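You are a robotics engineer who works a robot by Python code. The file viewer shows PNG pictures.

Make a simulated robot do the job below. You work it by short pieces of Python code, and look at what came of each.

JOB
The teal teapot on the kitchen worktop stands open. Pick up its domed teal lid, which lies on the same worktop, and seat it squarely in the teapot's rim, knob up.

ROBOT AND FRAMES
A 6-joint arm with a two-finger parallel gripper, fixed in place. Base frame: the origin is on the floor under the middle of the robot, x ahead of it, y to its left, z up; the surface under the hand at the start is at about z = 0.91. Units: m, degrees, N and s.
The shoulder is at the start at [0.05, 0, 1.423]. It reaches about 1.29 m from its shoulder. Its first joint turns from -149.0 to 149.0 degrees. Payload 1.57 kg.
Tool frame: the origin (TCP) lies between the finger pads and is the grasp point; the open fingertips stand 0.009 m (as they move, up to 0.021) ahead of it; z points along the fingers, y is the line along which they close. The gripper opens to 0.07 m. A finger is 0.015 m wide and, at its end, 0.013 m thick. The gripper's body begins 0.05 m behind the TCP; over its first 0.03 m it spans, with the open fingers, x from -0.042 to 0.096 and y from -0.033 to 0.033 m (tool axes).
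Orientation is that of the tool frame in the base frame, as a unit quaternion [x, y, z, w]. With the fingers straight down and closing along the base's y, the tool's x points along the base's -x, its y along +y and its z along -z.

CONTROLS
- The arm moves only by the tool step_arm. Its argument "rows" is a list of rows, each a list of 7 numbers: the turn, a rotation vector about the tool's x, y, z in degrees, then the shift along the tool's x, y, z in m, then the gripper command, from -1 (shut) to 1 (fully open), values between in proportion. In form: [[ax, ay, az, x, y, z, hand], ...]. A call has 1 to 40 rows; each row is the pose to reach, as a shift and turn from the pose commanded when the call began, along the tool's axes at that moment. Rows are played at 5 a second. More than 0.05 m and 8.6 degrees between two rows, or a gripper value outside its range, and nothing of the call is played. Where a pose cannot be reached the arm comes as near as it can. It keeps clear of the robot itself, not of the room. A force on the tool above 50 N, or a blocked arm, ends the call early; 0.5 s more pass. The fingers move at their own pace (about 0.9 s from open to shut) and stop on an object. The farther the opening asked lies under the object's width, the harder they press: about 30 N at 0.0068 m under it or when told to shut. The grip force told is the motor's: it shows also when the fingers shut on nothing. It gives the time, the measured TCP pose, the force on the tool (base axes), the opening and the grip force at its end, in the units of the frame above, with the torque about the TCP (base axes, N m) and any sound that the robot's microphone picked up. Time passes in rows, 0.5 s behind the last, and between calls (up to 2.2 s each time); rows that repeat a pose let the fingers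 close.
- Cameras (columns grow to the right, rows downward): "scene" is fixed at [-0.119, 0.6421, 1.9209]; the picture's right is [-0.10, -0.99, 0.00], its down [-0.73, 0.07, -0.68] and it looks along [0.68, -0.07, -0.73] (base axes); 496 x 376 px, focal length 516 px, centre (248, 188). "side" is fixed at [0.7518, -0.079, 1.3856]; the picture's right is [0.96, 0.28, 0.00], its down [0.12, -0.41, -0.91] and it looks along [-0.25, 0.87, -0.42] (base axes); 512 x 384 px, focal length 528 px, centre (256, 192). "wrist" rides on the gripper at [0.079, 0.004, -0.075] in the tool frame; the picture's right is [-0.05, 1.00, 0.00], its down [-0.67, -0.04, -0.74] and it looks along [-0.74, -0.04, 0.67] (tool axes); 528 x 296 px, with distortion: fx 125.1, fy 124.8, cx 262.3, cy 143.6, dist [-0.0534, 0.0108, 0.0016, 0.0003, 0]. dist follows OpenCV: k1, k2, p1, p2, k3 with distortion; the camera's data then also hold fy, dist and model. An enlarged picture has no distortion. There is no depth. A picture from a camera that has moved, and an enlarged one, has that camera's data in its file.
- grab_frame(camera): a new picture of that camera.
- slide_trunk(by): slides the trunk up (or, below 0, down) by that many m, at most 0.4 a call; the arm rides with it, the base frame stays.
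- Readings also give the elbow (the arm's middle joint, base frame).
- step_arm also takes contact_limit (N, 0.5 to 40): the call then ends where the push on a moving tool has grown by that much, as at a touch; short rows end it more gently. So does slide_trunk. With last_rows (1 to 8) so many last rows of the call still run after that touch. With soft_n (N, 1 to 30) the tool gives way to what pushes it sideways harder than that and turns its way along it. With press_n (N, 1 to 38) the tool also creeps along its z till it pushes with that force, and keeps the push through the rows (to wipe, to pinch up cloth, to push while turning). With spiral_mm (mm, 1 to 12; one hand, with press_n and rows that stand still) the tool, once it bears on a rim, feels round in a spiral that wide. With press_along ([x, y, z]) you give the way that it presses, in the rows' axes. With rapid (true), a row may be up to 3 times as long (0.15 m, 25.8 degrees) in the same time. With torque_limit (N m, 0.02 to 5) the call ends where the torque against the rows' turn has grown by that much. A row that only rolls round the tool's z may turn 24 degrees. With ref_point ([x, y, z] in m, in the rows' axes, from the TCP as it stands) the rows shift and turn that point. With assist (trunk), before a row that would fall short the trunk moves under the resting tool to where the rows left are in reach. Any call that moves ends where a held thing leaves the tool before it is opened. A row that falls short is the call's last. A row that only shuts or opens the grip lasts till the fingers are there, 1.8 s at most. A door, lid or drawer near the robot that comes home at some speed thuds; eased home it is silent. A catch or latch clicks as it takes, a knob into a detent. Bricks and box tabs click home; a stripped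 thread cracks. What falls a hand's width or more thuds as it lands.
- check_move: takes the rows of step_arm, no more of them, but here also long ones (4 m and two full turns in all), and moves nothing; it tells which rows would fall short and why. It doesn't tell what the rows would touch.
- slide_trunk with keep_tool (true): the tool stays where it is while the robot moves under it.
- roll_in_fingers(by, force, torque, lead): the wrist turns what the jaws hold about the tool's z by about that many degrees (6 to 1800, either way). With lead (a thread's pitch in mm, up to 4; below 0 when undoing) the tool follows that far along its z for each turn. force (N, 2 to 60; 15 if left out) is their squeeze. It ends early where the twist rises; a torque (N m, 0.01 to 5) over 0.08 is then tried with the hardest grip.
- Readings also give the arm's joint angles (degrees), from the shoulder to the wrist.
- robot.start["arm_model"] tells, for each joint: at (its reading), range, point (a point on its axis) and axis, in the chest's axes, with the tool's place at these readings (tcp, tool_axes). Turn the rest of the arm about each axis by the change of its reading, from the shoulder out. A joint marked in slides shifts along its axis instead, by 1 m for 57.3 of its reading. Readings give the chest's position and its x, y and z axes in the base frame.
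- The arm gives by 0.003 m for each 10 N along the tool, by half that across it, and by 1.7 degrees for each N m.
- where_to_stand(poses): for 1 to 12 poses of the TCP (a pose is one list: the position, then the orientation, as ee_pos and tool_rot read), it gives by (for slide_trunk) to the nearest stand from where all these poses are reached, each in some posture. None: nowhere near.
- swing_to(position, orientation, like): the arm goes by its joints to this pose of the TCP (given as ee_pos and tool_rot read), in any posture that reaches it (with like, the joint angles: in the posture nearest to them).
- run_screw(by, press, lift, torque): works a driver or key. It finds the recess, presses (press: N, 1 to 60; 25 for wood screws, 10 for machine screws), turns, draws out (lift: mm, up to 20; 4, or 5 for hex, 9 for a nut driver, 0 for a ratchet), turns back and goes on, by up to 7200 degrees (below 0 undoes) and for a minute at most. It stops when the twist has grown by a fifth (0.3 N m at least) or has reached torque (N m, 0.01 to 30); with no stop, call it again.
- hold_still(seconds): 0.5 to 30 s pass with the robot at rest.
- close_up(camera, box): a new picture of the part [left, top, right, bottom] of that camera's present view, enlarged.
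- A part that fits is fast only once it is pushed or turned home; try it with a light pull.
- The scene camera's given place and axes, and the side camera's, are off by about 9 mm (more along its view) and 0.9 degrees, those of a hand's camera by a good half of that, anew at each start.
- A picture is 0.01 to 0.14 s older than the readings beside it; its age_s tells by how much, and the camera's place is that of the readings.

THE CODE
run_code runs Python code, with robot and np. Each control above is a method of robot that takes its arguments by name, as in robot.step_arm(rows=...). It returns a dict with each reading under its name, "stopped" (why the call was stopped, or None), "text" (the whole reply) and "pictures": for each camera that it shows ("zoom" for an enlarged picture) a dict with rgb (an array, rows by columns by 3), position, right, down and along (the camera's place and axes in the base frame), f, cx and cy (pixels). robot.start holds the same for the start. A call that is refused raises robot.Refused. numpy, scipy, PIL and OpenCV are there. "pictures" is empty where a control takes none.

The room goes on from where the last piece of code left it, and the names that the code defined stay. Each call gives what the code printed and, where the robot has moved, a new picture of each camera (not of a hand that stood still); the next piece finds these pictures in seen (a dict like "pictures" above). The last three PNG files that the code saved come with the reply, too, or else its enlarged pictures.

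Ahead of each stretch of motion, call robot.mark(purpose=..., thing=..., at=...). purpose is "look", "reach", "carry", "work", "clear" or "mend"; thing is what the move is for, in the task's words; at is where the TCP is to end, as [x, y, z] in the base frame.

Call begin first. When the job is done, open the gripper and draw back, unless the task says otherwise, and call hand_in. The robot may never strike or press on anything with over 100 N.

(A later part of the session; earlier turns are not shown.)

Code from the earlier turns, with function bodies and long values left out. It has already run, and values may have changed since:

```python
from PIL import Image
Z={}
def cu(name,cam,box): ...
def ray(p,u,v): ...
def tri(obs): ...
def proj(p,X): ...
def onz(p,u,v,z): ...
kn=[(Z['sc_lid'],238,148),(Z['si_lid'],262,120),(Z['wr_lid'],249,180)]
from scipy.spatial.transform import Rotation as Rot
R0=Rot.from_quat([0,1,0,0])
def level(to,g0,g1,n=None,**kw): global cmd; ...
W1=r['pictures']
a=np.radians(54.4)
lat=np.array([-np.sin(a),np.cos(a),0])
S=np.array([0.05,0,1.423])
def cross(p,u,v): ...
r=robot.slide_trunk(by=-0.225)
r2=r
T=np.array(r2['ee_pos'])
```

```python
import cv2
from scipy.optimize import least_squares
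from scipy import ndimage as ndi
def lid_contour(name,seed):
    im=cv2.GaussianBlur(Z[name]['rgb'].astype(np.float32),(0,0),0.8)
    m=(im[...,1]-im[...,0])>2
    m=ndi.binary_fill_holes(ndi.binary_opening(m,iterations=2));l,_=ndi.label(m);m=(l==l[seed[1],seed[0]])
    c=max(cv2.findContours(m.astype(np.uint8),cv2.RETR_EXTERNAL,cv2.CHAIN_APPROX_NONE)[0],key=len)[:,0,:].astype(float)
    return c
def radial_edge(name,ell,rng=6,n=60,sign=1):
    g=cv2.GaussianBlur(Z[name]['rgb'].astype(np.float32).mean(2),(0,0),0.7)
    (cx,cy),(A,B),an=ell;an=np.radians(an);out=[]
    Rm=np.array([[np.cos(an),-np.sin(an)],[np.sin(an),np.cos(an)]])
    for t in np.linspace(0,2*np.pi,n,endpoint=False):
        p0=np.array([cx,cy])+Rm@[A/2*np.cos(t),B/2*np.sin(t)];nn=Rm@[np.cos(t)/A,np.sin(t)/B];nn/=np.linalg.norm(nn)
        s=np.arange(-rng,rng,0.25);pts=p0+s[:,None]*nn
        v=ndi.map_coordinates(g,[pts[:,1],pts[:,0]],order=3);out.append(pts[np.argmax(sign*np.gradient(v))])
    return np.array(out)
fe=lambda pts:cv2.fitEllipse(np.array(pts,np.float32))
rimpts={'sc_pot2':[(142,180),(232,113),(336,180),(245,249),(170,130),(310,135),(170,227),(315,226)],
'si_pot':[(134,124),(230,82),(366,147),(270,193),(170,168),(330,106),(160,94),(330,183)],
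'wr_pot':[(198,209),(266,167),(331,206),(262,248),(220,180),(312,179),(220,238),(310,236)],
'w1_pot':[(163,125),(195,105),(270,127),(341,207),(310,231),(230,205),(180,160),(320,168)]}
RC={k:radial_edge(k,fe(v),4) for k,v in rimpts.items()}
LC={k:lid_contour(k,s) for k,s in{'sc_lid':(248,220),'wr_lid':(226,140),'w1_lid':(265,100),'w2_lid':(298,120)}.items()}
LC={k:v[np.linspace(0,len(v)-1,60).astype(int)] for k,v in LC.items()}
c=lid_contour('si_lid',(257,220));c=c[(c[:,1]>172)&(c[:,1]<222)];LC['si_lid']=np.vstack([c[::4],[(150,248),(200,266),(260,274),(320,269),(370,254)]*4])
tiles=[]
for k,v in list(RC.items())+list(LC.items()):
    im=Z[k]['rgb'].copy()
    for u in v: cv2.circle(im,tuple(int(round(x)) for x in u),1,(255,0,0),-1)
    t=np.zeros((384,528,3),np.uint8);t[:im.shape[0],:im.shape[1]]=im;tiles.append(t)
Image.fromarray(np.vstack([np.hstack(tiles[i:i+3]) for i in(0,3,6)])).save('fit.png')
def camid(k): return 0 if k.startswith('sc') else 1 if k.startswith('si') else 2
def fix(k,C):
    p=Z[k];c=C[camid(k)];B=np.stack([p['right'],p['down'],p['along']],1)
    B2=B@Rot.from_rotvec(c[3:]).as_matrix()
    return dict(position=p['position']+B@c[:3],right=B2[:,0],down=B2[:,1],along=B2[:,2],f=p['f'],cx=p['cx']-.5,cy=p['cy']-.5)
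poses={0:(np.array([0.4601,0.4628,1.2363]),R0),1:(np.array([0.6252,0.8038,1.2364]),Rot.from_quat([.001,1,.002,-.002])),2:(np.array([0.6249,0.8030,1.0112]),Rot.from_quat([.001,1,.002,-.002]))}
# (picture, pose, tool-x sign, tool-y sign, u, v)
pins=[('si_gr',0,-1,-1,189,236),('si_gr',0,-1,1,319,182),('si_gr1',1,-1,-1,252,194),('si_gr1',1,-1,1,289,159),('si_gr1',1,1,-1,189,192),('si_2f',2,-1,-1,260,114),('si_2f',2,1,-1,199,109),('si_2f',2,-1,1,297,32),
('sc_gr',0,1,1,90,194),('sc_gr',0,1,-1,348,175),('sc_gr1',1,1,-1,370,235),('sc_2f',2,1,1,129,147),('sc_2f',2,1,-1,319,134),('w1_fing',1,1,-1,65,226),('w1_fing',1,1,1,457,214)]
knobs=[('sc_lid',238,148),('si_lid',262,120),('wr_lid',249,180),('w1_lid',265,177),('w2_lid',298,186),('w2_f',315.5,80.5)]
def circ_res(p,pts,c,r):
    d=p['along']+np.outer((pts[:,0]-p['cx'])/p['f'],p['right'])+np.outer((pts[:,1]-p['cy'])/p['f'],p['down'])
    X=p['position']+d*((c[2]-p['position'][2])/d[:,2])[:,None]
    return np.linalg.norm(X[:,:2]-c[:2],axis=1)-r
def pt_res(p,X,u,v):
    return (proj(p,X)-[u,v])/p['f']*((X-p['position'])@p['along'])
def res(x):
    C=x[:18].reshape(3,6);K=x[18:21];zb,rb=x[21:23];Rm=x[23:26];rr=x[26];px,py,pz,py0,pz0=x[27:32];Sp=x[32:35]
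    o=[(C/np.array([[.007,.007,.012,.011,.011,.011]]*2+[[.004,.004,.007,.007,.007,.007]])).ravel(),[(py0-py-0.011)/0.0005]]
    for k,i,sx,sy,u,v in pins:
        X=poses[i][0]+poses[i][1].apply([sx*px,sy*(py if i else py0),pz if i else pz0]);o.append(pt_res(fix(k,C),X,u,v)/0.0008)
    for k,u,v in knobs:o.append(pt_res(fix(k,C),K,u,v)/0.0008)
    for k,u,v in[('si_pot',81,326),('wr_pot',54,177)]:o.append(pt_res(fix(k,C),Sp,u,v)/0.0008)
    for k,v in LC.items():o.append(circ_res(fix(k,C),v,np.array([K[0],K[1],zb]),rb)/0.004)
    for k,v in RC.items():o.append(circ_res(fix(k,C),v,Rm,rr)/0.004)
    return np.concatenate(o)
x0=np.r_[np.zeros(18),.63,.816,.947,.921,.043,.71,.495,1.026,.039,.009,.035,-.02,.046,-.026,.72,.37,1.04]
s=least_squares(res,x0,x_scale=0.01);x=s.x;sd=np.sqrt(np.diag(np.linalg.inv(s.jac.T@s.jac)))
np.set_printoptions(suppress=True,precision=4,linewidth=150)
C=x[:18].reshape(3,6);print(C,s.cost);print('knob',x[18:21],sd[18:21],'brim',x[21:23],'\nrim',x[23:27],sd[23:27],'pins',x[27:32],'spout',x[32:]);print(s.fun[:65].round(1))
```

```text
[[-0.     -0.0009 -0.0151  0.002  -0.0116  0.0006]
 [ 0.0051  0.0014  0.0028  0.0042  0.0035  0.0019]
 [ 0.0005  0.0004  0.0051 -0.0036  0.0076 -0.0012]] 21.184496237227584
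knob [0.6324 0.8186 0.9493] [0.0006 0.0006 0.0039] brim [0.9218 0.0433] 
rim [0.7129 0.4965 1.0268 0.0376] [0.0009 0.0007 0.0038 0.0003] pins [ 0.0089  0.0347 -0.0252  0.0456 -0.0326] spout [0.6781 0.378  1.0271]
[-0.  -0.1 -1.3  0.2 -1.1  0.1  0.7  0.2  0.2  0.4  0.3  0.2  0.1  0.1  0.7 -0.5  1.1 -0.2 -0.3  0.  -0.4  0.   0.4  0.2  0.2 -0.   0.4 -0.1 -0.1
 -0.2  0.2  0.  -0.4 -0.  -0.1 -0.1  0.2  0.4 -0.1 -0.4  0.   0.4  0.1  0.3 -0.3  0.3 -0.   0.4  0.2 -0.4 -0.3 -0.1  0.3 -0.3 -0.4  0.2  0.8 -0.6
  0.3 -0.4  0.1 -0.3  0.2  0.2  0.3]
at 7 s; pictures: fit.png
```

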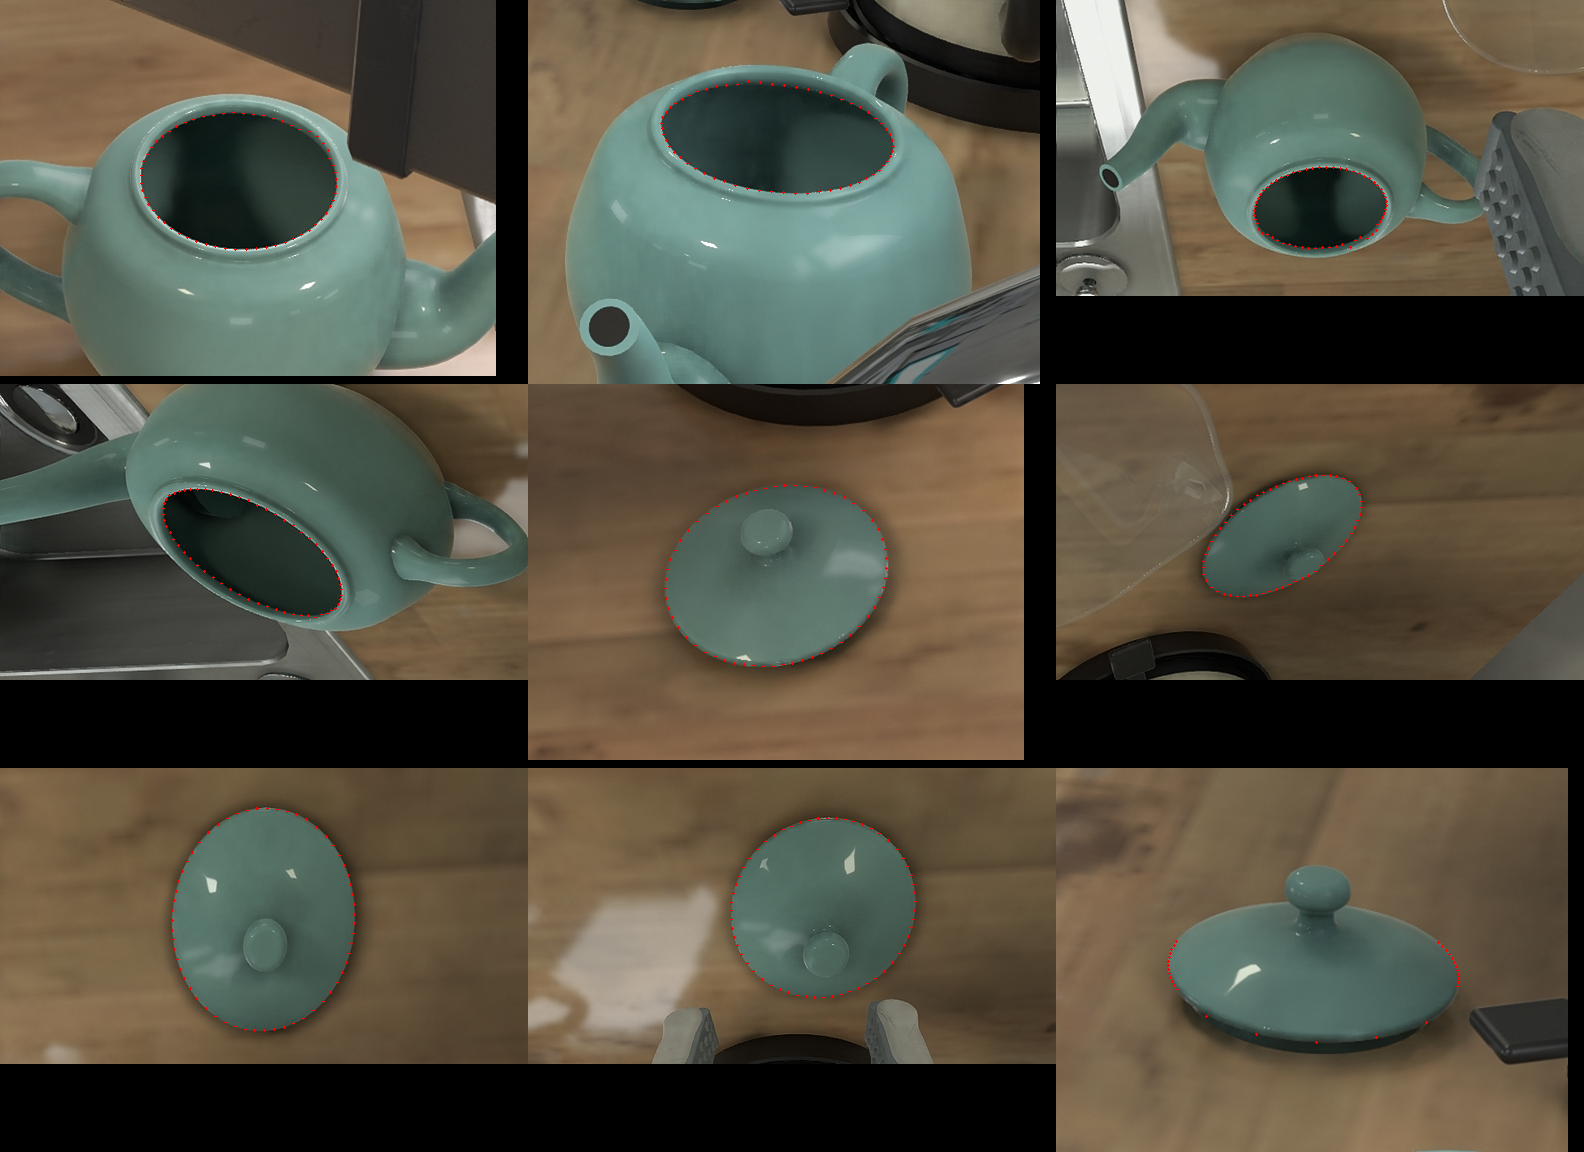

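```python
K=x[18:21].copy();RIM=x[23:26].copy();X0=x.copy()
def onplane(p,u,v,ax,val):
    o,d=ray(p,u,v);return o+d*(val-o[ax])/d[ax]
print('far pad tip',onplane(fix('si_2f',C),281,153,1,0.803+0.0238)-poses[2][0])
print('far pad tip',onplane(fix('si_gr1',C),273,295,1,0.8038+0.0238)-poses[1][0])
print('open pad tip',onplane(fix('si_gr',C),311,294,1,0.4628+0.0348)-poses[0][0],onplane(fix('si_gr',C),273,291,1,0.4628+0.0348)-poses[0][0])
print('wrist pad tips',onplane(fix('w2_f',C),120,170,0,0.6249-0.0068)-poses[2][0],onplane(fix('w2_f',C),390,160,0,0.6249-0.0068)-poses[2][0])
p=fix('si_lid',C)
for n,u,v in[('top',262,97),('left',229,119),('right',295,122),('neck base',260,162)]:print(n,onplane(p,u,v,1,K[1]))
for z in(0.908,0.91,0.912,0.914):print(z,circ_res(p,np.array([[260,286.],[200,278],[320,281],[150,256],[360,265]]),np.array([K[0],K[1],z]),0))
```

```text
far pad tip [ 0.0079  0.0238 -0.0113]
far pad tip [ 0.0083  0.0238 -0.012 ]
open pad tip [ 0.0078  0.0348 -0.0041] [-0.0069  0.0348 -0.004 ]
wrist pad tips [-0.0068 -0.0237 -0.012 ] [-0.0068  0.0254 -0.0116]
top [0.6322 0.8186 0.9569]
left [0.6228 0.8186 0.9485]
right [0.6423 0.8186 0.9501]
neck base [0.6327 0.8186 0.9357]
0.908 [0.0258 0.0277 0.0282 0.0326 0.0325]
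0.91 [0.0294 0.0308 0.0309 0.034  0.0336]
0.912 [0.0331 0.0341 0.0338 0.0357 0.035 ]
0.914 [0.0368 0.0374 0.0368 0.0378 0.0368]
at 7 s; pictures: none, as the robot has not moved
```

```python
robot.mark(purpose='reach',thing='teal lid',at=[0.6324,0.8186,0.956])
r=level([0.6324,0.8184],0.4,0.4,n=3)
r=robot.slide_trunk(by=0.9562-r['ee_pos'][2],contact_limit=6)
print(r['text'])
cu('w3','wrist',[192,75,332,170])
cu('si_3','side',[278,168,364,232])
```

```text
clock: 7.4
ee_pos: [0.6311, 0.8185, 1.0111]
tool_rot: [0.001, 1.0, 0.002, -0.002]
wrist_force: [0.4, -0.3, 0.3]
moment: [0.0, 0.01, 0.03]
grip_width: 0.0476
grip_force: 0.0
joint angles: [-54.5, 0.0, 15.5, 14.5, 0.3, -90.0, 54.6]
elbow: [0.5719, 0.7367, 1.1942]
joints allow a turn about the tool's z of: [110.0, -220.0]
trunk travel left (down, up): [-0.693, 0.277]
chest position: [-0.0002, -0.0007, 1.1975]
chest axes: [[1.0, 0.0, -0.0001], [0.0, 1.0, -0.0001], [0.0001, 0.0001, 1.0]]
clock: 11.4
ee_pos: [0.6328, 0.819, 0.956]
tool_rot: [0.001, 1.0, 0.002, -0.002]
wrist_force: [-0.3, 1.0, 0.5]
moment: [-0.01, 0.0, -0.02]
grip_width: 0.0476
grip_force: 0.1
joint angles: [-54.5, 0.0, 15.5, 14.5, 0.3, -89.9, 54.6]
elbow: [0.5755, 0.7366, 1.1418]
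trunk travel left (down, up): [-0.638, 0.332]
chest position: [-0.0005, 0.0005, 1.1425]
chest axes: [[1.0, 0.0, -0.0001], [0.0, 1.0, -0.0001], [0.0001, 0.0001, 1.0]]
w3 (296, 528, 3) {'position': array([0.5545, 0.8234, 1.0309]), 'right': array([0.0537, 0.9985, 0.0047]), 'down': array([ 0.67  , -0.0395,  0.7413]), 'along': array([ 0.7404, -0.0366, -0.6712]), 'f': 377.6, 'cx': 264.9, 'cy': 214.9, 'age_s': 0.048}
si_3 (384, 512, 3) {'position': array([ 0.7518, -0.079 ,  1.3856]), 'right': array([0.9607, 0.2778, 0.    ]), 'down': array([ 0.1176, -0.4067, -0.906 ]), 'along': array([-0.2516,  0.8703, -0.4234]), 'f': 3140.6, 'cx': -131.0, 'cy': 144.4, 'age_s': 0.068}
at 11 s; pictures: scene, wrist, side, w3.png, si_3.png
```

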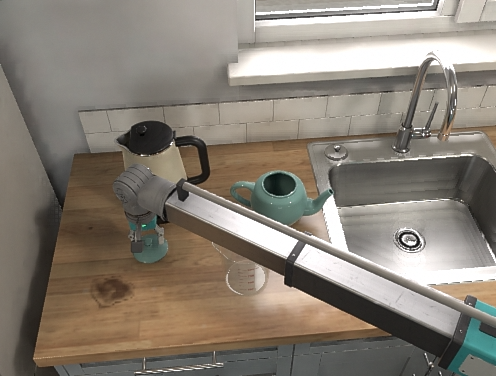

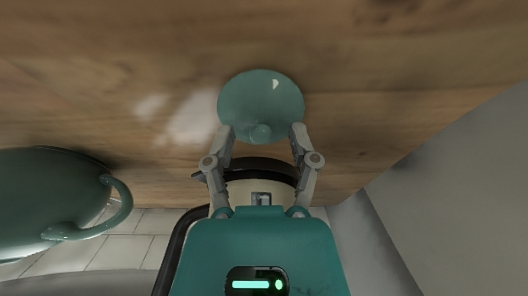

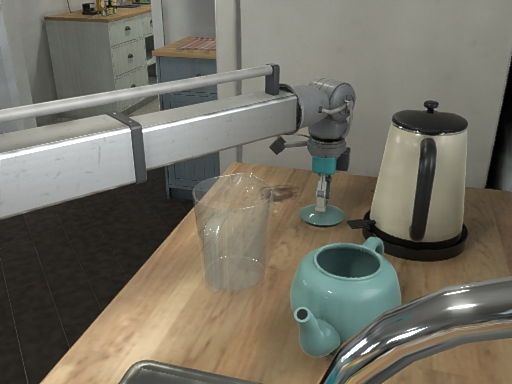

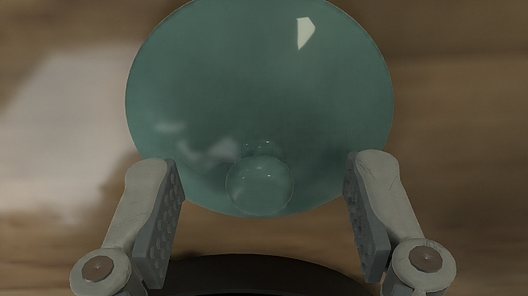

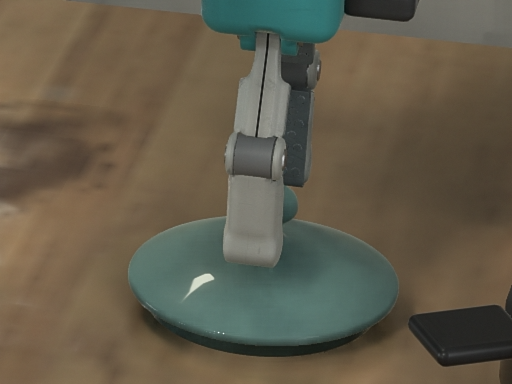

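```python
r=robot.step_arm(rows=[[0,0,0,0,0,0,g] for g in(-0.2,-0.65,-0.65)])
print(r['text'])
cu('w4','wrist',[192,60,332,170])
cu('si_4','side',[278,168,364,232])
```

```text
clock: 13.1
ee_pos: [0.6329, 0.8191, 0.9561]
tool_rot: [0.001, 1.0, 0.002, -0.002]
wrist_force: [-0.2, -1.0, 0.4]
mean force: [-0.23, 0.15, 0.14]
moment: [-0.04, -0.01, -0.01]
grip_width: 0.0195
grip_force: 30.1
joint angles: [-54.5, 0.0, 15.5, 14.5, 0.3, -89.9, 54.6]
elbow: [0.5755, 0.7366, 1.1418]
joints allow a turn about the tool's z of: [110.0, -220.0]
trunk travel left (down, up): [-0.638, 0.332]
chest position: [-0.0005, 0.0004, 1.1426]
chest axes: [[1.0, 0.0, 0.0], [0.0, 1.0, 0.0], [0.0, 0.0, 1.0]]
w4 (296, 528, 3) {'position': array([0.5545, 0.8235, 1.031 ]), 'right': array([0.0538, 0.9985, 0.0043]), 'down': array([ 0.6701, -0.0393,  0.7412]), 'along': array([ 0.7404, -0.037 , -0.6712]), 'f': 324.1, 'cx': 264.9, 'cy': 226.4, 'age_s': 0.03}
si_4 (384, 512, 3) {'position': array([ 0.7518, -0.079 ,  1.3856]), 'right': array([0.9607, 0.2778, 0.    ]), 'down': array([ 0.1176, -0.4067, -0.906 ]), 'along': array([-0.2516,  0.8703, -0.4234]), 'f': 3140.6, 'cx': -131.0, 'cy': 144.4, 'age_s': 0.082}
at 13 s; pictures: scene, wrist, side, w4.png, si_4.png
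```

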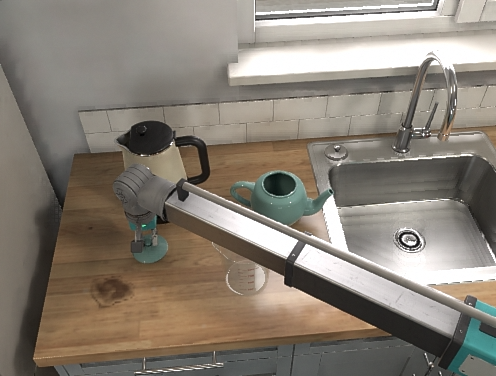

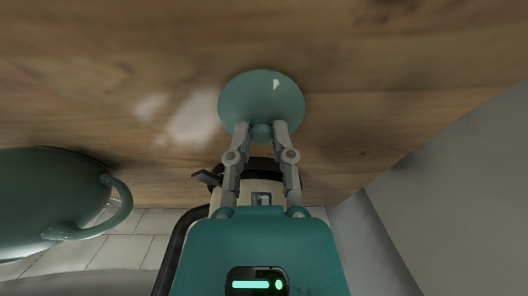

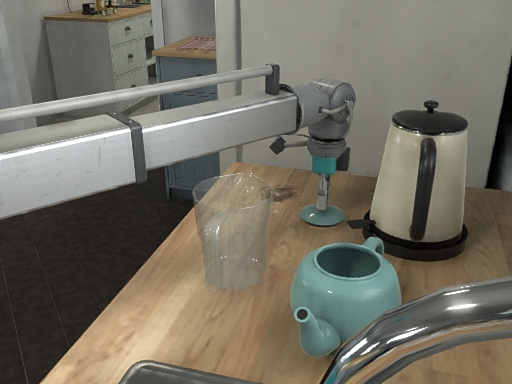

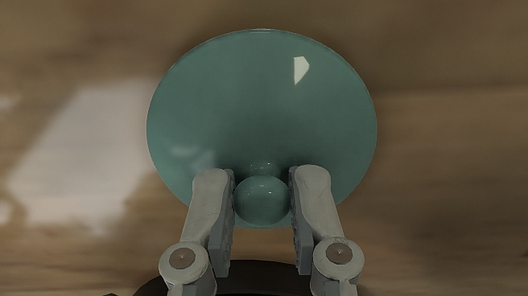

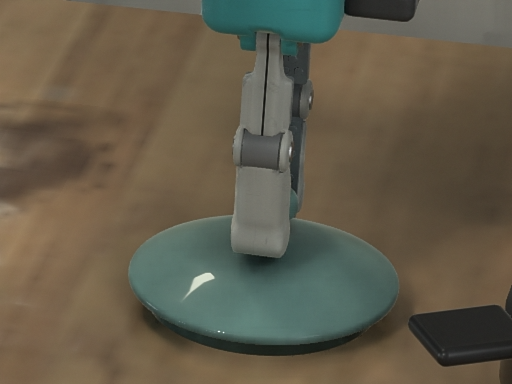

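```python
Z['sc_full']=robot.start['pictures']['scene'];Z['si_full']=robot.start['pictures']['side']
A=fix('sc_full',C);B=fix('si_full',C)
print('kettle handle top',tri([(A,201,143),(B,428,143)]),'low',tri([(A,206,175),(B,418,232)]))
print('kettle knob',tri([(A,140,129),(B,431,104)]))
print('jug rim',tri([(fix('si_jug',C),236,86),(fix('sc_jug',C),215,131)]))
```

```text
kettle handle top (array([0.7907, 0.6777, 1.1209]), [0.0111, 0.0111]) low (array([0.8011, 0.6718, 0.9876]), [0.0009, 0.0009])
kettle knob (array([0.8016, 0.8126, 1.1519]), [0.0007, 0.0007])
jug rim (array([0.5296, 0.592 , 1.0576]), [0.0012, 0.0012])
at 13 s; pictures: none, as the robot has not moved
```

```python
robot.mark(purpose='carry',thing='teal lid',at=[0.7129,0.4965,1.066])
r=robot.slide_trunk(by=0.15)
print(r['text'])
assert r['stopped'] is None and r['grip_width']>0.017
r=level([0.7129,0.4963],-0.65,-0.65,n=14)
r5=r
cu('w5','wrist',[182,45,342,160])
cu('si_5','side',[285,185,415,290])
cu('sc_5','scene',[230,130,335,215])
```

```text
clock: 15.2
ee_pos: [0.6322, 0.8207, 1.075]
tool_rot: [0.001, 1.0, 0.002, -0.002]
wrist_force: [0.1, 0.5, 0.2]
moment: [-0.02, 0.04, 0.01]
grip_width: 0.0122
grip_force: 0.0
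joint angles: [-54.5, 0.0, 15.5, 14.5, 0.3, -89.9, 54.6]
elbow: [0.5758, 0.7351, 1.2649]
trunk travel left (down, up): [-0.759, 0.211]
chest position: [0.0006, 0.002, 1.2623]
chest axes: [[1.0, 0.0, -0.0007], [0.0, 1.0, -0.001], [0.0007, 0.001, 1.0]]
stopped: the held thing left the tool; the commanded pose is now the measured one
Traceback (most recent call last):
  File "code18", line 5, in <module>
    assert r['stopped'] is None and r['grip_width']>0.017
           ^^^^^^^^^^^^^^^^^^^^^^^^^^^^^^^^^^^^^^^^^^^^^^
AssertionError
at 15 s; pictures: scene, wrist, side
```

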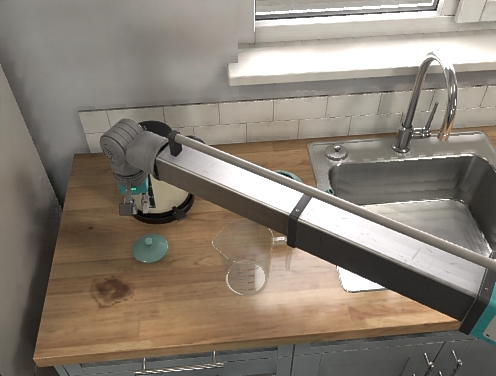

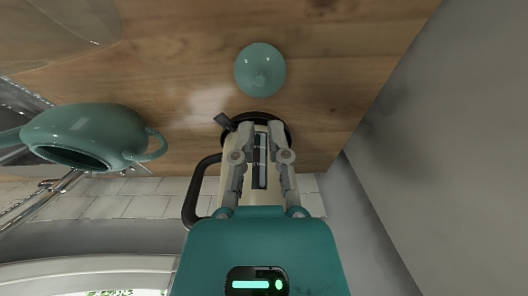

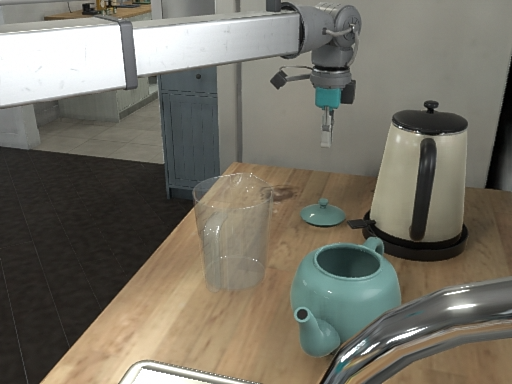

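```python
r5=r
print({k:v for k,v in r.items() if k not in('pictures','text')})
cu('w5_lid','wrist',[205,35,315,105])
cu('si_lid5','side',[282,183,362,243])
cu('si_gr5','side',[285,95,371,159])
cu('sc_lid5','scene',[110,218,190,278])
def fit_lid(names,zfix=None):
    def f(y):
        return np.concatenate([circ_res(fix(k,C),v,np.array([y[0],y[1],y[2] if zfix is None else zfix]),y[3]) for k,v in names.items()])
    s=least_squares(f,[.632,.818,.922,.0433],loss='soft_l1',f_scale=0.0005);return s.x,np.abs(s.fun).mean()
print(fit_lid({'w5_lid':lid_contour('w5_lid',(264,100)),'sc_lid5':lid_contour('sc_lid5',(248,220))},0.9218))
c=lid_contour('w4',(262,100));print('gripped',fit_lid({'w4':c[c[:,1]<160]},0.9218),onz(fix('w4',C),262,201,0.9493))
c=lid_contour('w3',(262,100));print('before',fit_lid({'w3':c[(c[:,1]<145)&(c[:,1]>3)]},0.9218),onz(fix('w3',C),259,185,0.9493))
print('tips when gripped',onplane(fix('w4',C),234,170,0,0.6329-0.0068),onplane(fix('w4',C),290,167,0,0.6329-0.0068),'pad tops',onplane(fix('w4',C),228,277,0,0.6329-0.0068),onplane(fix('w4',C),299,274,0,0.6329-0.0068))
Image.fromarray(Z['w4']['rgb']).crop((150,140,380,296)).resize((920,624),Image.LANCZOS).save('a.png')
Image.fromarray(np.hstack([Z['si_lid5']['rgb'],Z['si_gr5']['rgb']])).save('b.png')
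cu('w5_f','wrist',[215,110,310,175])
```

```text
{'stopped': 'the held thing left the tool; the commanded pose is now the measured one', 'clock': 15.2, 'ee_pos': [0.6322, 0.8207, 1.075], 'tool_rot': [0.001, 1.0, 0.002, -0.002], 'wrist_force': [0.1, 0.5, 0.2], 'moment': [-0.02, 0.04, 0.01], 'grip_width': 0.0122, 'grip_force': 0.0, 'joint angles': [-54.5, 0.0, 15.5, 14.5, 0.3, -89.9, 54.6], 'elbow': [0.5758, 0.7351, 1.2649], 'trunk travel left (down, up)': [-0.759, 0.211], 'chest position': [0.0006, 0.002, 1.2623], 'chest axes': [[1.0, 0.0, -0.0007], [0.0, 1.0, -0.001], [0.0007, 0.001, 1.0]]}
w5_lid (296, 528, 3) {'position': array([0.5545, 0.8237, 1.1499]), 'right': array([0.0541, 0.9985, 0.0023]), 'down': array([ 0.6697, -0.038 ,  0.7417]), 'along': array([ 0.7407, -0.0386, -0.6707]), 'f': 490.0, 'cx': 273.7, 'cy': 448.4, 'age_s': 0.027}
si_lid5 (384, 512, 3) {'position': array([ 0.7518, -0.079 ,  1.3856]), 'right': array([0.9607, 0.2778, 0.    ]), 'down': array([ 0.1176, -0.4067, -0.906 ]), 'along': array([-0.2516,  0.8703, -0.4234]), 'f': 3376.1, 'cx': -166.4, 'cy': 57.6, 'age_s': 0.113}
si_gr5 (384, 512, 3) {'position': array([ 0.7518, -0.079 ,  1.3856]), 'right': array([0.9607, 0.2778, 0.    ]), 'down': array([ 0.1176, -0.4067, -0.906 ]), 'along': array([-0.2516,  0.8703, -0.4234]), 'f': 3140.6, 'cx': -172.7, 'cy': 579.0, 'age_s': 0.113}
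sc_lid5 (376, 496, 3) {'position': array([-0.119 ,  0.6421,  1.9209]), 'right': array([-0.1003, -0.995 ,  0.    ]), 'down': array([-0.7306,  0.0737, -0.6788]), 'along': array([ 0.6754, -0.0681, -0.7343]), 'f': 3202.5, 'cx': 855.6, 'cy': -184.0, 'age_s': 0.102}
(array([0.6338, 0.8183, 0.922 , 0.0432]), np.float64(0.00021273493605114218))
gripped (array([0.6341, 0.8199, 0.9227, 0.0437]), np.float64(8.13700871896625e-05)) [0.6334 0.8201 0.9493]
before (array([0.6342, 0.8193, 0.9243, 0.0436]), np.float64(8.248353770906953e-05)) [0.6331 0.8193 0.9493]
tips when gripped [0.6261 0.8111 0.9415] [0.6261 0.8298 0.9412] pad tops [0.6261 0.8119 0.9836] [0.6261 0.8295 0.9835]
w5_f (296, 528, 3) {'position': array([0.5545, 0.8237, 1.1499]), 'right': array([0.0541, 0.9985, 0.0023]), 'down': array([ 0.6697, -0.038 ,  0.7417]), 'along': array([ 0.7407, -0.0386, -0.6707]), 'f': 562.3, 'cx': 263.0, 'cy': 153.6, 'age_s': 0.027}
at 15 s; pictures: a.png, b.png, w5_f.png
```

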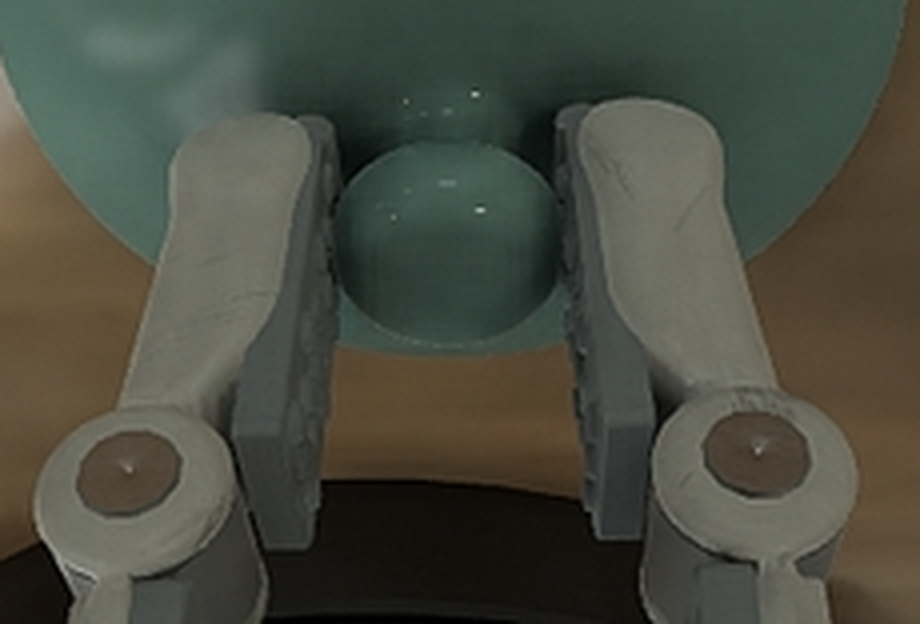

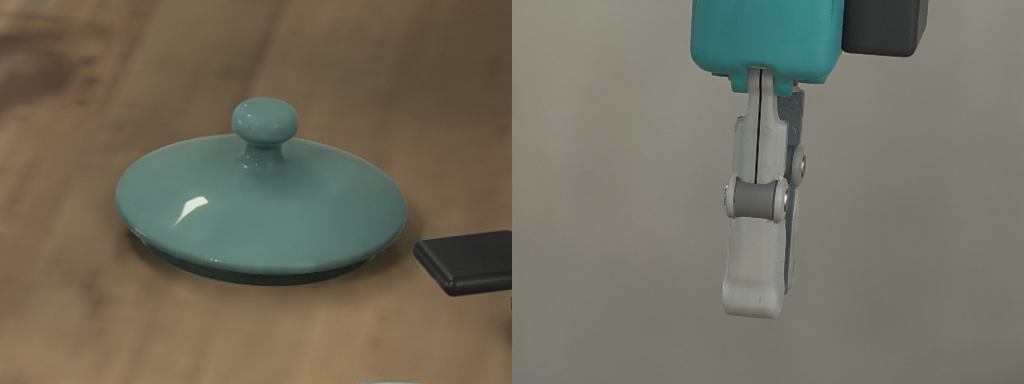

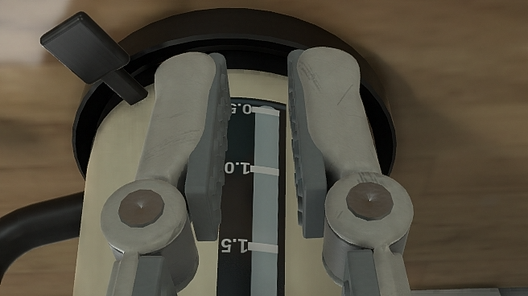

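```python
robot.mark(purpose='mend',thing='teal lid',at=[0.634,0.8187,0.9522])
cmd=np.array(r5['ee_pos'][:2])
r=level([0.634,0.8187],0.1,0.1,n=2)
r=robot.slide_trunk(by=0.975-r['ee_pos'][2])
print(r['text'])
r=robot.slide_trunk(by=0.9524-r['ee_pos'][2],contact_limit=5)
print(r['text'])
cu('w6','wrist',[192,60,332,170])
cu('si_6','side',[278,168,364,232])
```

```text
clock: 16.0
ee_pos: [0.6338, 0.8171, 1.0771]
tool_rot: [0.001, 1.0, 0.002, -0.002]
wrist_force: [0.7, -0.3, 0.6]
moment: [0.02, 0.02, 0.0]
grip_width: 0.0387
grip_force: 0.4
joint angles: [-54.4, 0.0, 15.5, 14.5, 0.3, -90.0, 54.5]
elbow: [0.5735, 0.7367, 1.2642]
joints allow a turn about the tool's z of: [110.0, -220.0]
trunk travel left (down, up): [-0.759, 0.211]
chest position: [0.0003, 0.0001, 1.2631]
chest axes: [[1.0, 0.0, -0.0002], [0.0, 1.0, -0.0001], [0.0002, 0.0001, 1.0]]
clock: 17.6
ee_pos: [0.6354, 0.8172, 0.9741]
tool_rot: [0.001, 1.0, 0.002, -0.002]
wrist_force: [0.6, -0.2, 1.0]
moment: [-0.02, 0.0, 0.04]
grip_width: 0.0387
grip_force: 0.1
joint angles: [-54.4, 0.0, 15.5, 14.5, 0.3, -90.0, 54.5]
elbow: [0.5754, 0.7313, 1.1619]
trunk travel left (down, up): [-0.657, 0.313]
chest position: [-0.0009, 0.0003, 1.162]
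chest axes: [[1.0, 0.0, 0.0], [0.0, 1.0, 0.0], [0.0, 0.0, 1.0]]
clock: 19.5
ee_pos: [0.6328, 0.8184, 0.9528]
tool_rot: [0.001, 1.0, 0.002, -0.002]
wrist_force: [-0.3, -0.7, -0.8]
moment: [0.02, 0.02, -0.01]
grip_width: 0.0387
grip_force: 0.1
joint angles: [-54.4, 0.0, 15.5, 14.5, 0.3, -90.0, 54.4]
elbow: [0.5772, 0.734, 1.1406]
trunk travel left (down, up): [-0.635, 0.335]
chest position: [-0.0005, -0.0008, 1.1397]
chest axes: [[1.0, 0.0, -0.0001], [0.0, 1.0, -0.0002], [0.0001, 0.0002, 1.0]]
w6 (296, 528, 3) {'position': array([0.5549, 0.8214, 1.027 ]), 'right': array([0.0547, 0.9985, 0.0017]), 'down': array([ 0.6702, -0.0379,  0.7412]), 'along': array([ 0.7402, -0.0394, -0.6713]), 'f': 324.1, 'cx': 264.9, 'cy': 226.4, 'age_s': 0.025}
si_6 (384, 512, 3) {'position': array([ 0.7518, -0.079 ,  1.3856]), 'right': array([0.9607, 0.2778, 0.    ]), 'down': array([ 0.1176, -0.4067, -0.906 ]), 'along': array([-0.2516,  0.8703, -0.4234]), 'f': 3140.6, 'cx': -131.0, 'cy': 144.4, 'age_s': 0.111}
at 20 s; pictures: scene, wrist, side, w6.png, si_6.png
```

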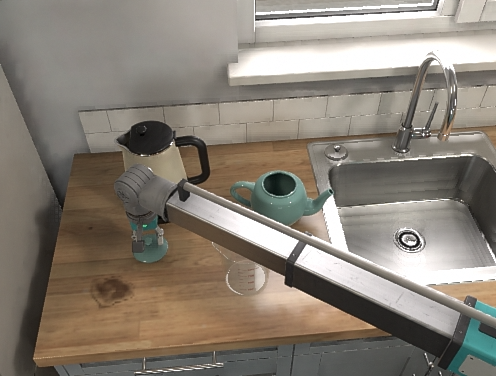

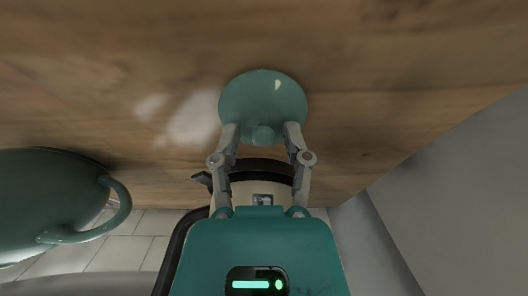

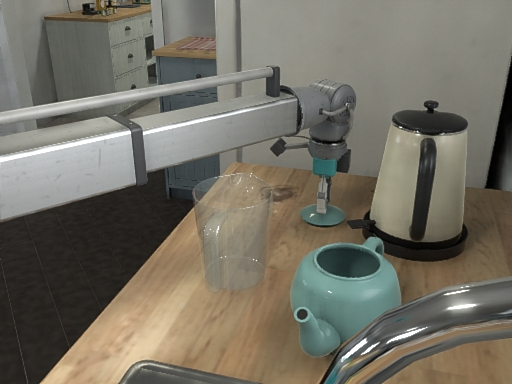

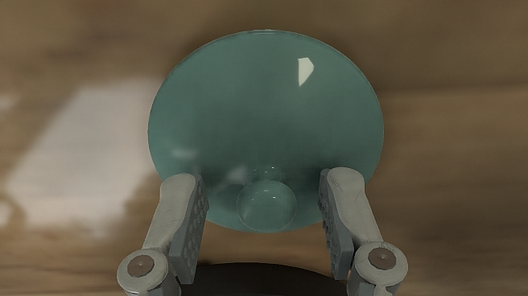

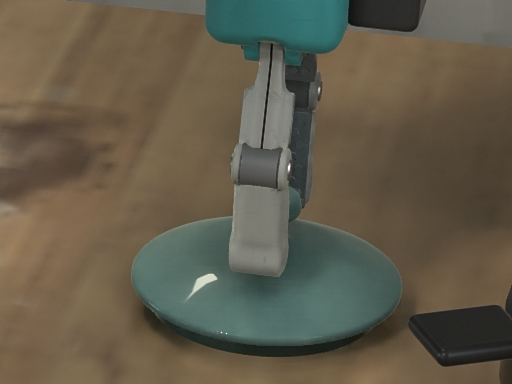

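```python
r=robot.step_arm(rows=[[0,0,0,0,0,0,-1]]*3)
print(r['text'])
cu('w7','wrist',[192,60,332,170])
robot.mark(purpose='carry',thing='teal lid',at=[0.7129,0.4965,1.063])
r=robot.slide_trunk(by=0.02,contact_limit=15)
print(r['text'])
cu('w8','wrist',[192,60,332,170])
cu('si_8','side',[278,168,364,232])
```

```text
clock: 20.9
ee_pos: [0.634, 0.8164, 0.9543]
tool_rot: [0.001, 1.0, 0.002, -0.002]
wrist_force: [0.2, 0.0, 0.0]
mean force: [-0.21, 0.2, 0.32]
moment: [-0.02, 0.0, -0.01]
grip_width: 0.0198
grip_force: 29.9
joint angles: [-54.4, 0.0, 15.5, 14.5, 0.3, -90.0, 54.4]
elbow: [0.5775, 0.7338, 1.1417]
joints allow a turn about the tool's z of: [110.0, -220.0]
trunk travel left (down, up): [-0.635, 0.335]
chest position: [-0.0002, -0.0007, 1.14]
chest axes: [[1.0, 0.0, -0.0001], [0.0, 1.0, -0.0001], [0.0001, 0.0001, 1.0]]
w7 (296, 528, 3) {'position': array([0.5551, 0.8211, 1.0284]), 'right': array([0.0547, 0.9985, 0.003 ]), 'down': array([ 0.6681, -0.0388,  0.743 ]), 'along': array([ 0.7421, -0.0387, -0.6692]), 'f': 324.1, 'cx': 264.9, 'cy': 226.4, 'age_s': 0.056}
clock: 22.7
ee_pos: [0.6336, 0.8172, 0.9742]
tool_rot: [0.001, 1.0, 0.002, -0.002]
wrist_force: [-0.5, 0.0, -0.2]
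moment: [0.0, -0.02, 0.0]
grip_width: 0.0198
grip_force: 30.0
joint angles: [-54.4, 0.0, 15.5, 14.5, 0.3, -90.0, 54.5]
elbow: [0.5753, 0.7344, 1.1587]
trunk travel left (down, up): [-0.655, 0.315]
chest position: [0.0013, -0.0001, 1.1603]
chest axes: [[1.0, 0.0, -0.0001], [0.0, 1.0, 0.0], [0.0001, 0.0, 1.0]]
w8 (296, 528, 3) {'position': array([0.5554, 0.8213, 1.0498]), 'right': array([0.0538, 0.9985, 0.0042]), 'down': array([ 0.6702, -0.0392,  0.741 ]), 'along': array([ 0.7402, -0.037 , -0.6714]), 'f': 324.1, 'cx': 264.9, 'cy': 226.4, 'age_s': 0.037}
si_8 (384, 512, 3) {'position': array([ 0.7518, -0.079 ,  1.3856]), 'right': array([0.9607, 0.2778, 0.    ]), 'down': array([ 0.1176, -0.4067, -0.906 ]), 'along': array([-0.2516,  0.8703, -0.4234]), 'f': 3140.6, 'cx': -131.0, 'cy': 144.4, 'age_s': 0.056}
at 23 s; pictures: scene, wrist, side, w7.png, w8.png, si_8.png
```

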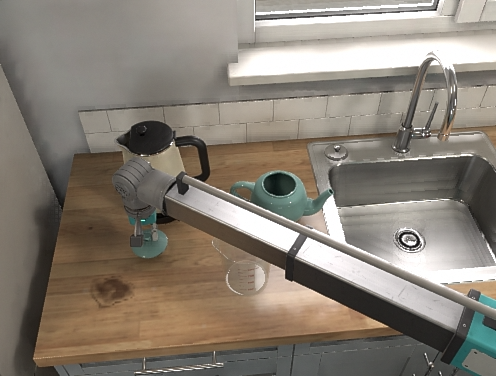

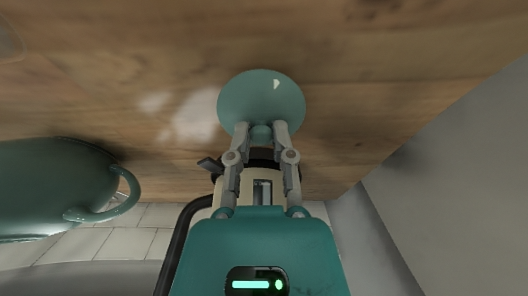

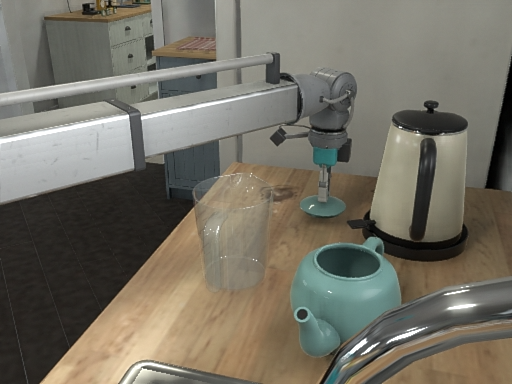

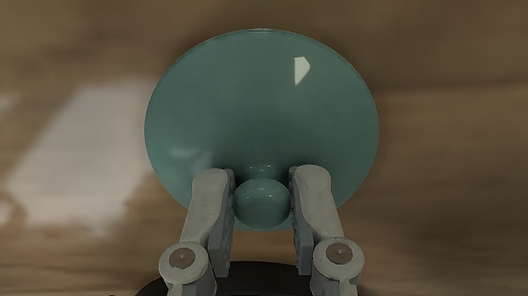

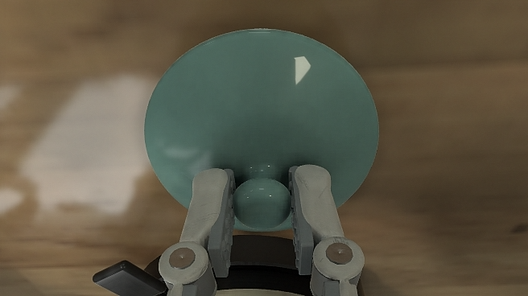

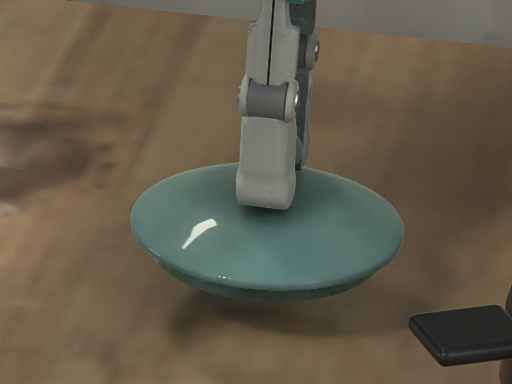

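```python
r=robot.slide_trunk(by=0.122,contact_limit=15)
print(r['text'])
cu('w9','wrist',[192,60,332,170])
def inhand(k):
    c=lid_contour(k,(262,100));c=c[c[:,1]<160];return np.round(np.hstack(fe(c)),1),c.min(0),c.max(0)
for k in('w7','w8','w9'):print(k,inhand(k))
```

```text
clock: 30.7
ee_pos: [0.6329, 0.8179, 1.096]
tool_rot: [0.001, 1.0, 0.002, -0.002]
wrist_force: [0.9, -0.5, -0.5]
moment: [-0.01, 0.01, -0.02]
grip_width: 0.0198
grip_force: 29.5
joint angles: [-54.4, 0.0, 15.5, 14.5, 0.3, -90.0, 54.5]
elbow: [0.577, 0.7323, 1.2823]
trunk travel left (down, up): [-0.777, 0.193]
chest position: [0.0, 0.0006, 1.2812]
chest axes: [[1.0, 0.0, -0.0001], [0.0, 1.0, -0.0002], [0.0001, 0.0002, 1.0]]
w9 (296, 528, 3) {'position': array([0.5555, 0.8223, 1.1701]), 'right': array([0.0546, 0.9985, 0.002 ]), 'down': array([ 0.6694, -0.0381,  0.742 ]), 'along': array([ 0.7409, -0.0392, -0.6704]), 'f': 324.1, 'cx': 264.9, 'cy': 226.4, 'age_s': 0.03}
w7 (array([260.8, 130.4, 203.2, 234.1,  89.6]), array([144.,  29.]), array([378., 159.]))
w8 (array([260.8, 130.5, 203.7, 234.4,  89.3]), array([143.,  29.]), array([378., 159.]))
w9 (array([260.8, 130.4, 202.9, 234.2,  89.3]), array([143.,  29.]), array([378., 159.]))
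at 31 s; pictures: scene, wrist, side, w9.png
```

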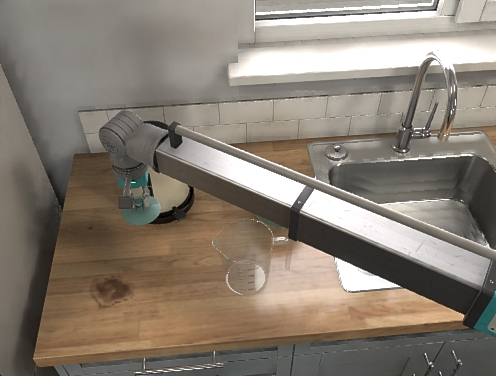

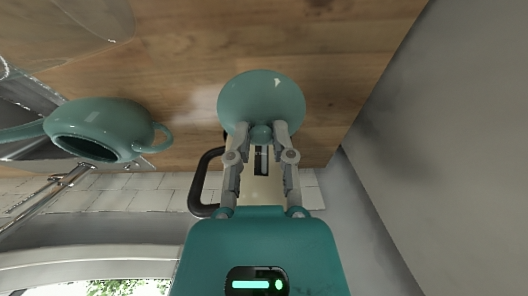

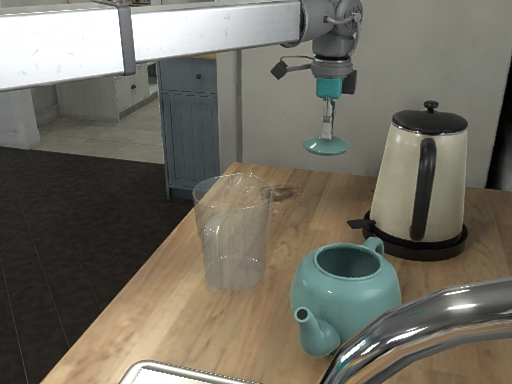

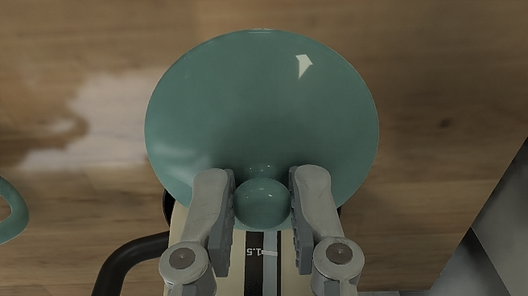

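```python
cmd=np.array([0.6338,0.8174])
r=level([0.7126,0.4958],-1,-1,n=22)
r10=r
cu('w10','wrist',[192,60,332,170])
cu('si_10','side',[290,200,410,290])
cu('sc_10','scene',[235,140,330,212])
```

```text
clock: 35.1
ee_pos: [0.7102, 0.5015, 1.0969]
tool_rot: [0.0, 1.0, 0.002, -0.003]
wrist_force: [0.5, -0.5, -0.3]
moment: [0.01, -0.04, 0.02]
grip_width: 0.0198
grip_force: 29.9
joint angles: [-37.2, 0.0, 10.4, 9.6, 0.3, -90.1, 37.2]
elbow: [0.6318, 0.4469, 1.2823]
out of reach, approached as far as the arm can: row 21 (row 21: the arm can't take that pose from this posture; short by 0.006 m and 0.0 degrees)
joints allow a turn about the tool's z of: [130.0, -210.0]
trunk travel left (down, up): [-0.777, 0.193]
chest position: [0.0001, 0.0005, 1.2813]
chest axes: [[1.0, 0.0, -0.0002], [0.0, 1.0, -0.0001], [0.0002, 0.0001, 1.0]]
w10 (296, 528, 3) {'position': array([0.6325, 0.5057, 1.1705]), 'right': array([0.0539, 0.9985, 0.0048]), 'down': array([ 0.6704, -0.0398,  0.7409]), 'along': array([ 0.74  , -0.0366, -0.6716]), 'f': 324.1, 'cx': 264.9, 'cy': 226.4, 'age_s': 0.038}
si_10 (384, 512, 3) {'position': array([ 0.7518, -0.079 ,  1.3856]), 'right': array([0.9607, 0.2778, 0.    ]), 'down': array([ 0.1176, -0.4067, -0.906 ]), 'along': array([-0.2516,  0.8703, -0.4234]), 'f': 2250.7, 'cx': -145.1, 'cy': -34.1, 'age_s': 0.09}
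sc_10 (376, 496, 3) {'position': array([-0.119 ,  0.6421,  1.9209]), 'right': array([-0.1003, -0.995 ,  0.    ]), 'down': array([-0.7306,  0.0737, -0.6788]), 'along': array([ 0.6754, -0.0681, -0.7343]), 'f': 2696.8, 'cx': 67.9, 'cy': 250.7, 'age_s': 0.079}
at 35 s; pictures: scene, wrist, side, w10.png, si_10.png, sc_10.png
```

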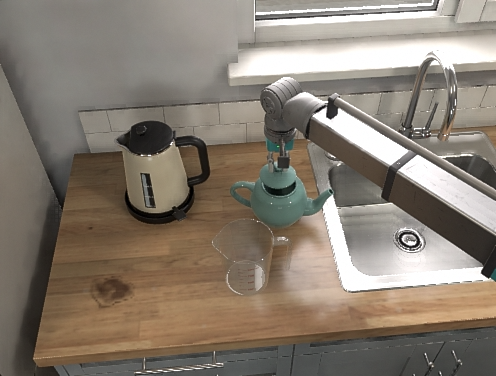

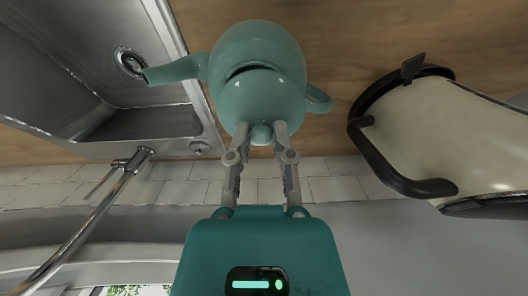

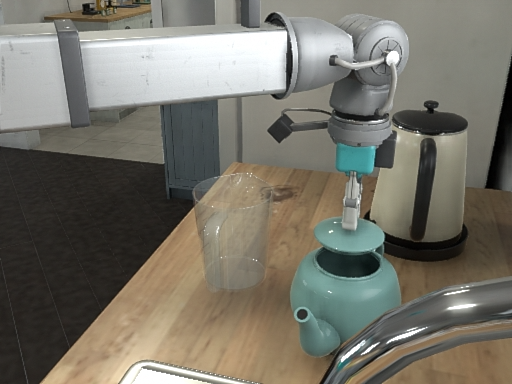

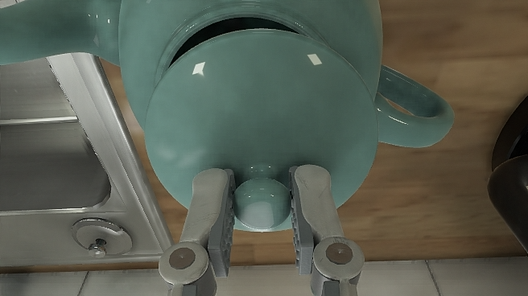

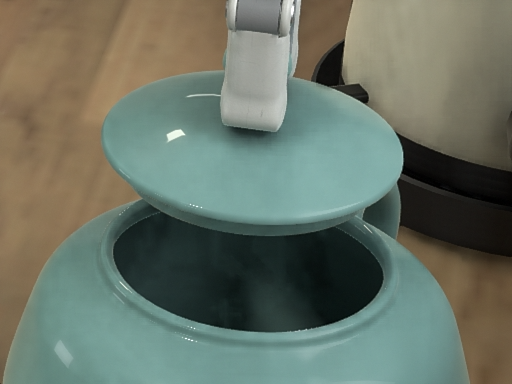

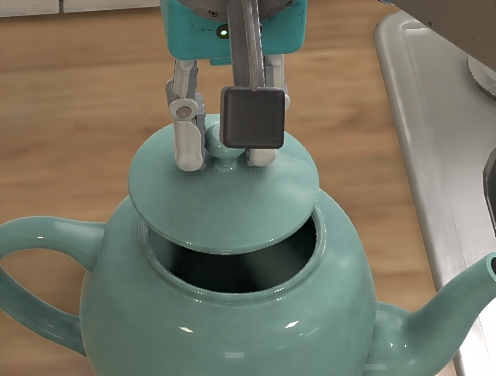

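```python
def edge_circle(k,c,rad,ang,rng=4,sign=0,ch=None):
    p=fix(k,C);im=cv2.GaussianBlur(Z[k]['rgb'].astype(np.float32),(0,0),0.7);out=[]
    for a in np.radians(ang):
        e=np.array([np.cos(a),np.sin(a),0]);t=np.array([-np.sin(a),np.cos(a),0])
        p0=proj(p,c+rad*e);tt=proj(p,c+rad*e+1e-4*t)-p0;nn=np.array([tt[1],-tt[0]]);nn/=np.linalg.norm(nn)
        s=np.arange(-rng,rng,0.25);pts=p0+s[:,None]*nn
        g=sum(np.gradient(ndi.map_coordinates(im[...,i],[pts[:,1],pts[:,0]],order=3))**2 for i in range(3));out.append(pts[np.argmax(g)])
    return np.array(out)
L={'si_10':np.array([(103,135),(404,157),(120,173),(180,210),(260,224),(330,218),(385,192),(125,100),(385,120)],float),
   'sc_10':np.array([(128,180),(320,183),(226,254),(160,235),(295,231),(145,141),(303,146)],float)}
y,e=fit_lid(L);print(y,e)
L={'si_10':edge_circle('si_10',y[:3],y[3],np.arange(150,400,6)),'sc_10':edge_circle('sc_10',y[:3],y[3],np.arange(45,300,6))}
y,e=fit_lid(L);print('lid',y,e)
Rr={'si_10':edge_circle('si_10',RIM,0.0376,np.arange(160,385,6)),'sc_10':edge_circle('sc_10',RIM,0.0376,np.arange(95,260,6))}
y2,e=fit_lid(Rr);print('rim now (near part)',y2,e)
print('rim earlier',fit_lid({k:RC[k] for k in('sc_pot2','si_pot')}))
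tiles=[]
for k in L:
    im=Z[k]['rgb'].copy()
    for u in np.vstack([L[k],Rr[k]]): cv2.circle(im,tuple(int(round(x)) for x in u),1,(255,0,0),-1)
    t=np.zeros((384,528,3),np.uint8);t[:im.shape[0],:im.shape[1]]=im;tiles.append(t)
Image.fromarray(np.hstack(tiles)).save('fit.png')
for dz in(0,0.001,-0.001,0.002,-0.002):print(dz,robot.check_move(rows=[[0,0,0,-0.0025,-0.0055,dz,-1]])['text'])
```

```text
[0.7105 0.5022 1.0632 0.0434] 0.0004849684105561183
lid [0.7102 0.5023 1.0633 0.0435] 0.0004983208099208822
rim now (near part) [0.6723 0.5045 0.969  0.073 ] 0.017255839269643077
rim earlier (array([0.7126, 0.4967, 1.027 , 0.0376]), np.float64(0.0011209087413373172))
0 every row is in reach
0.001 every row is in reach
-0.001 every row is in reach
0.002 every row is in reach
-0.002 every row is in reach
at 35 s; pictures: scene, wrist, side, fit.png
```

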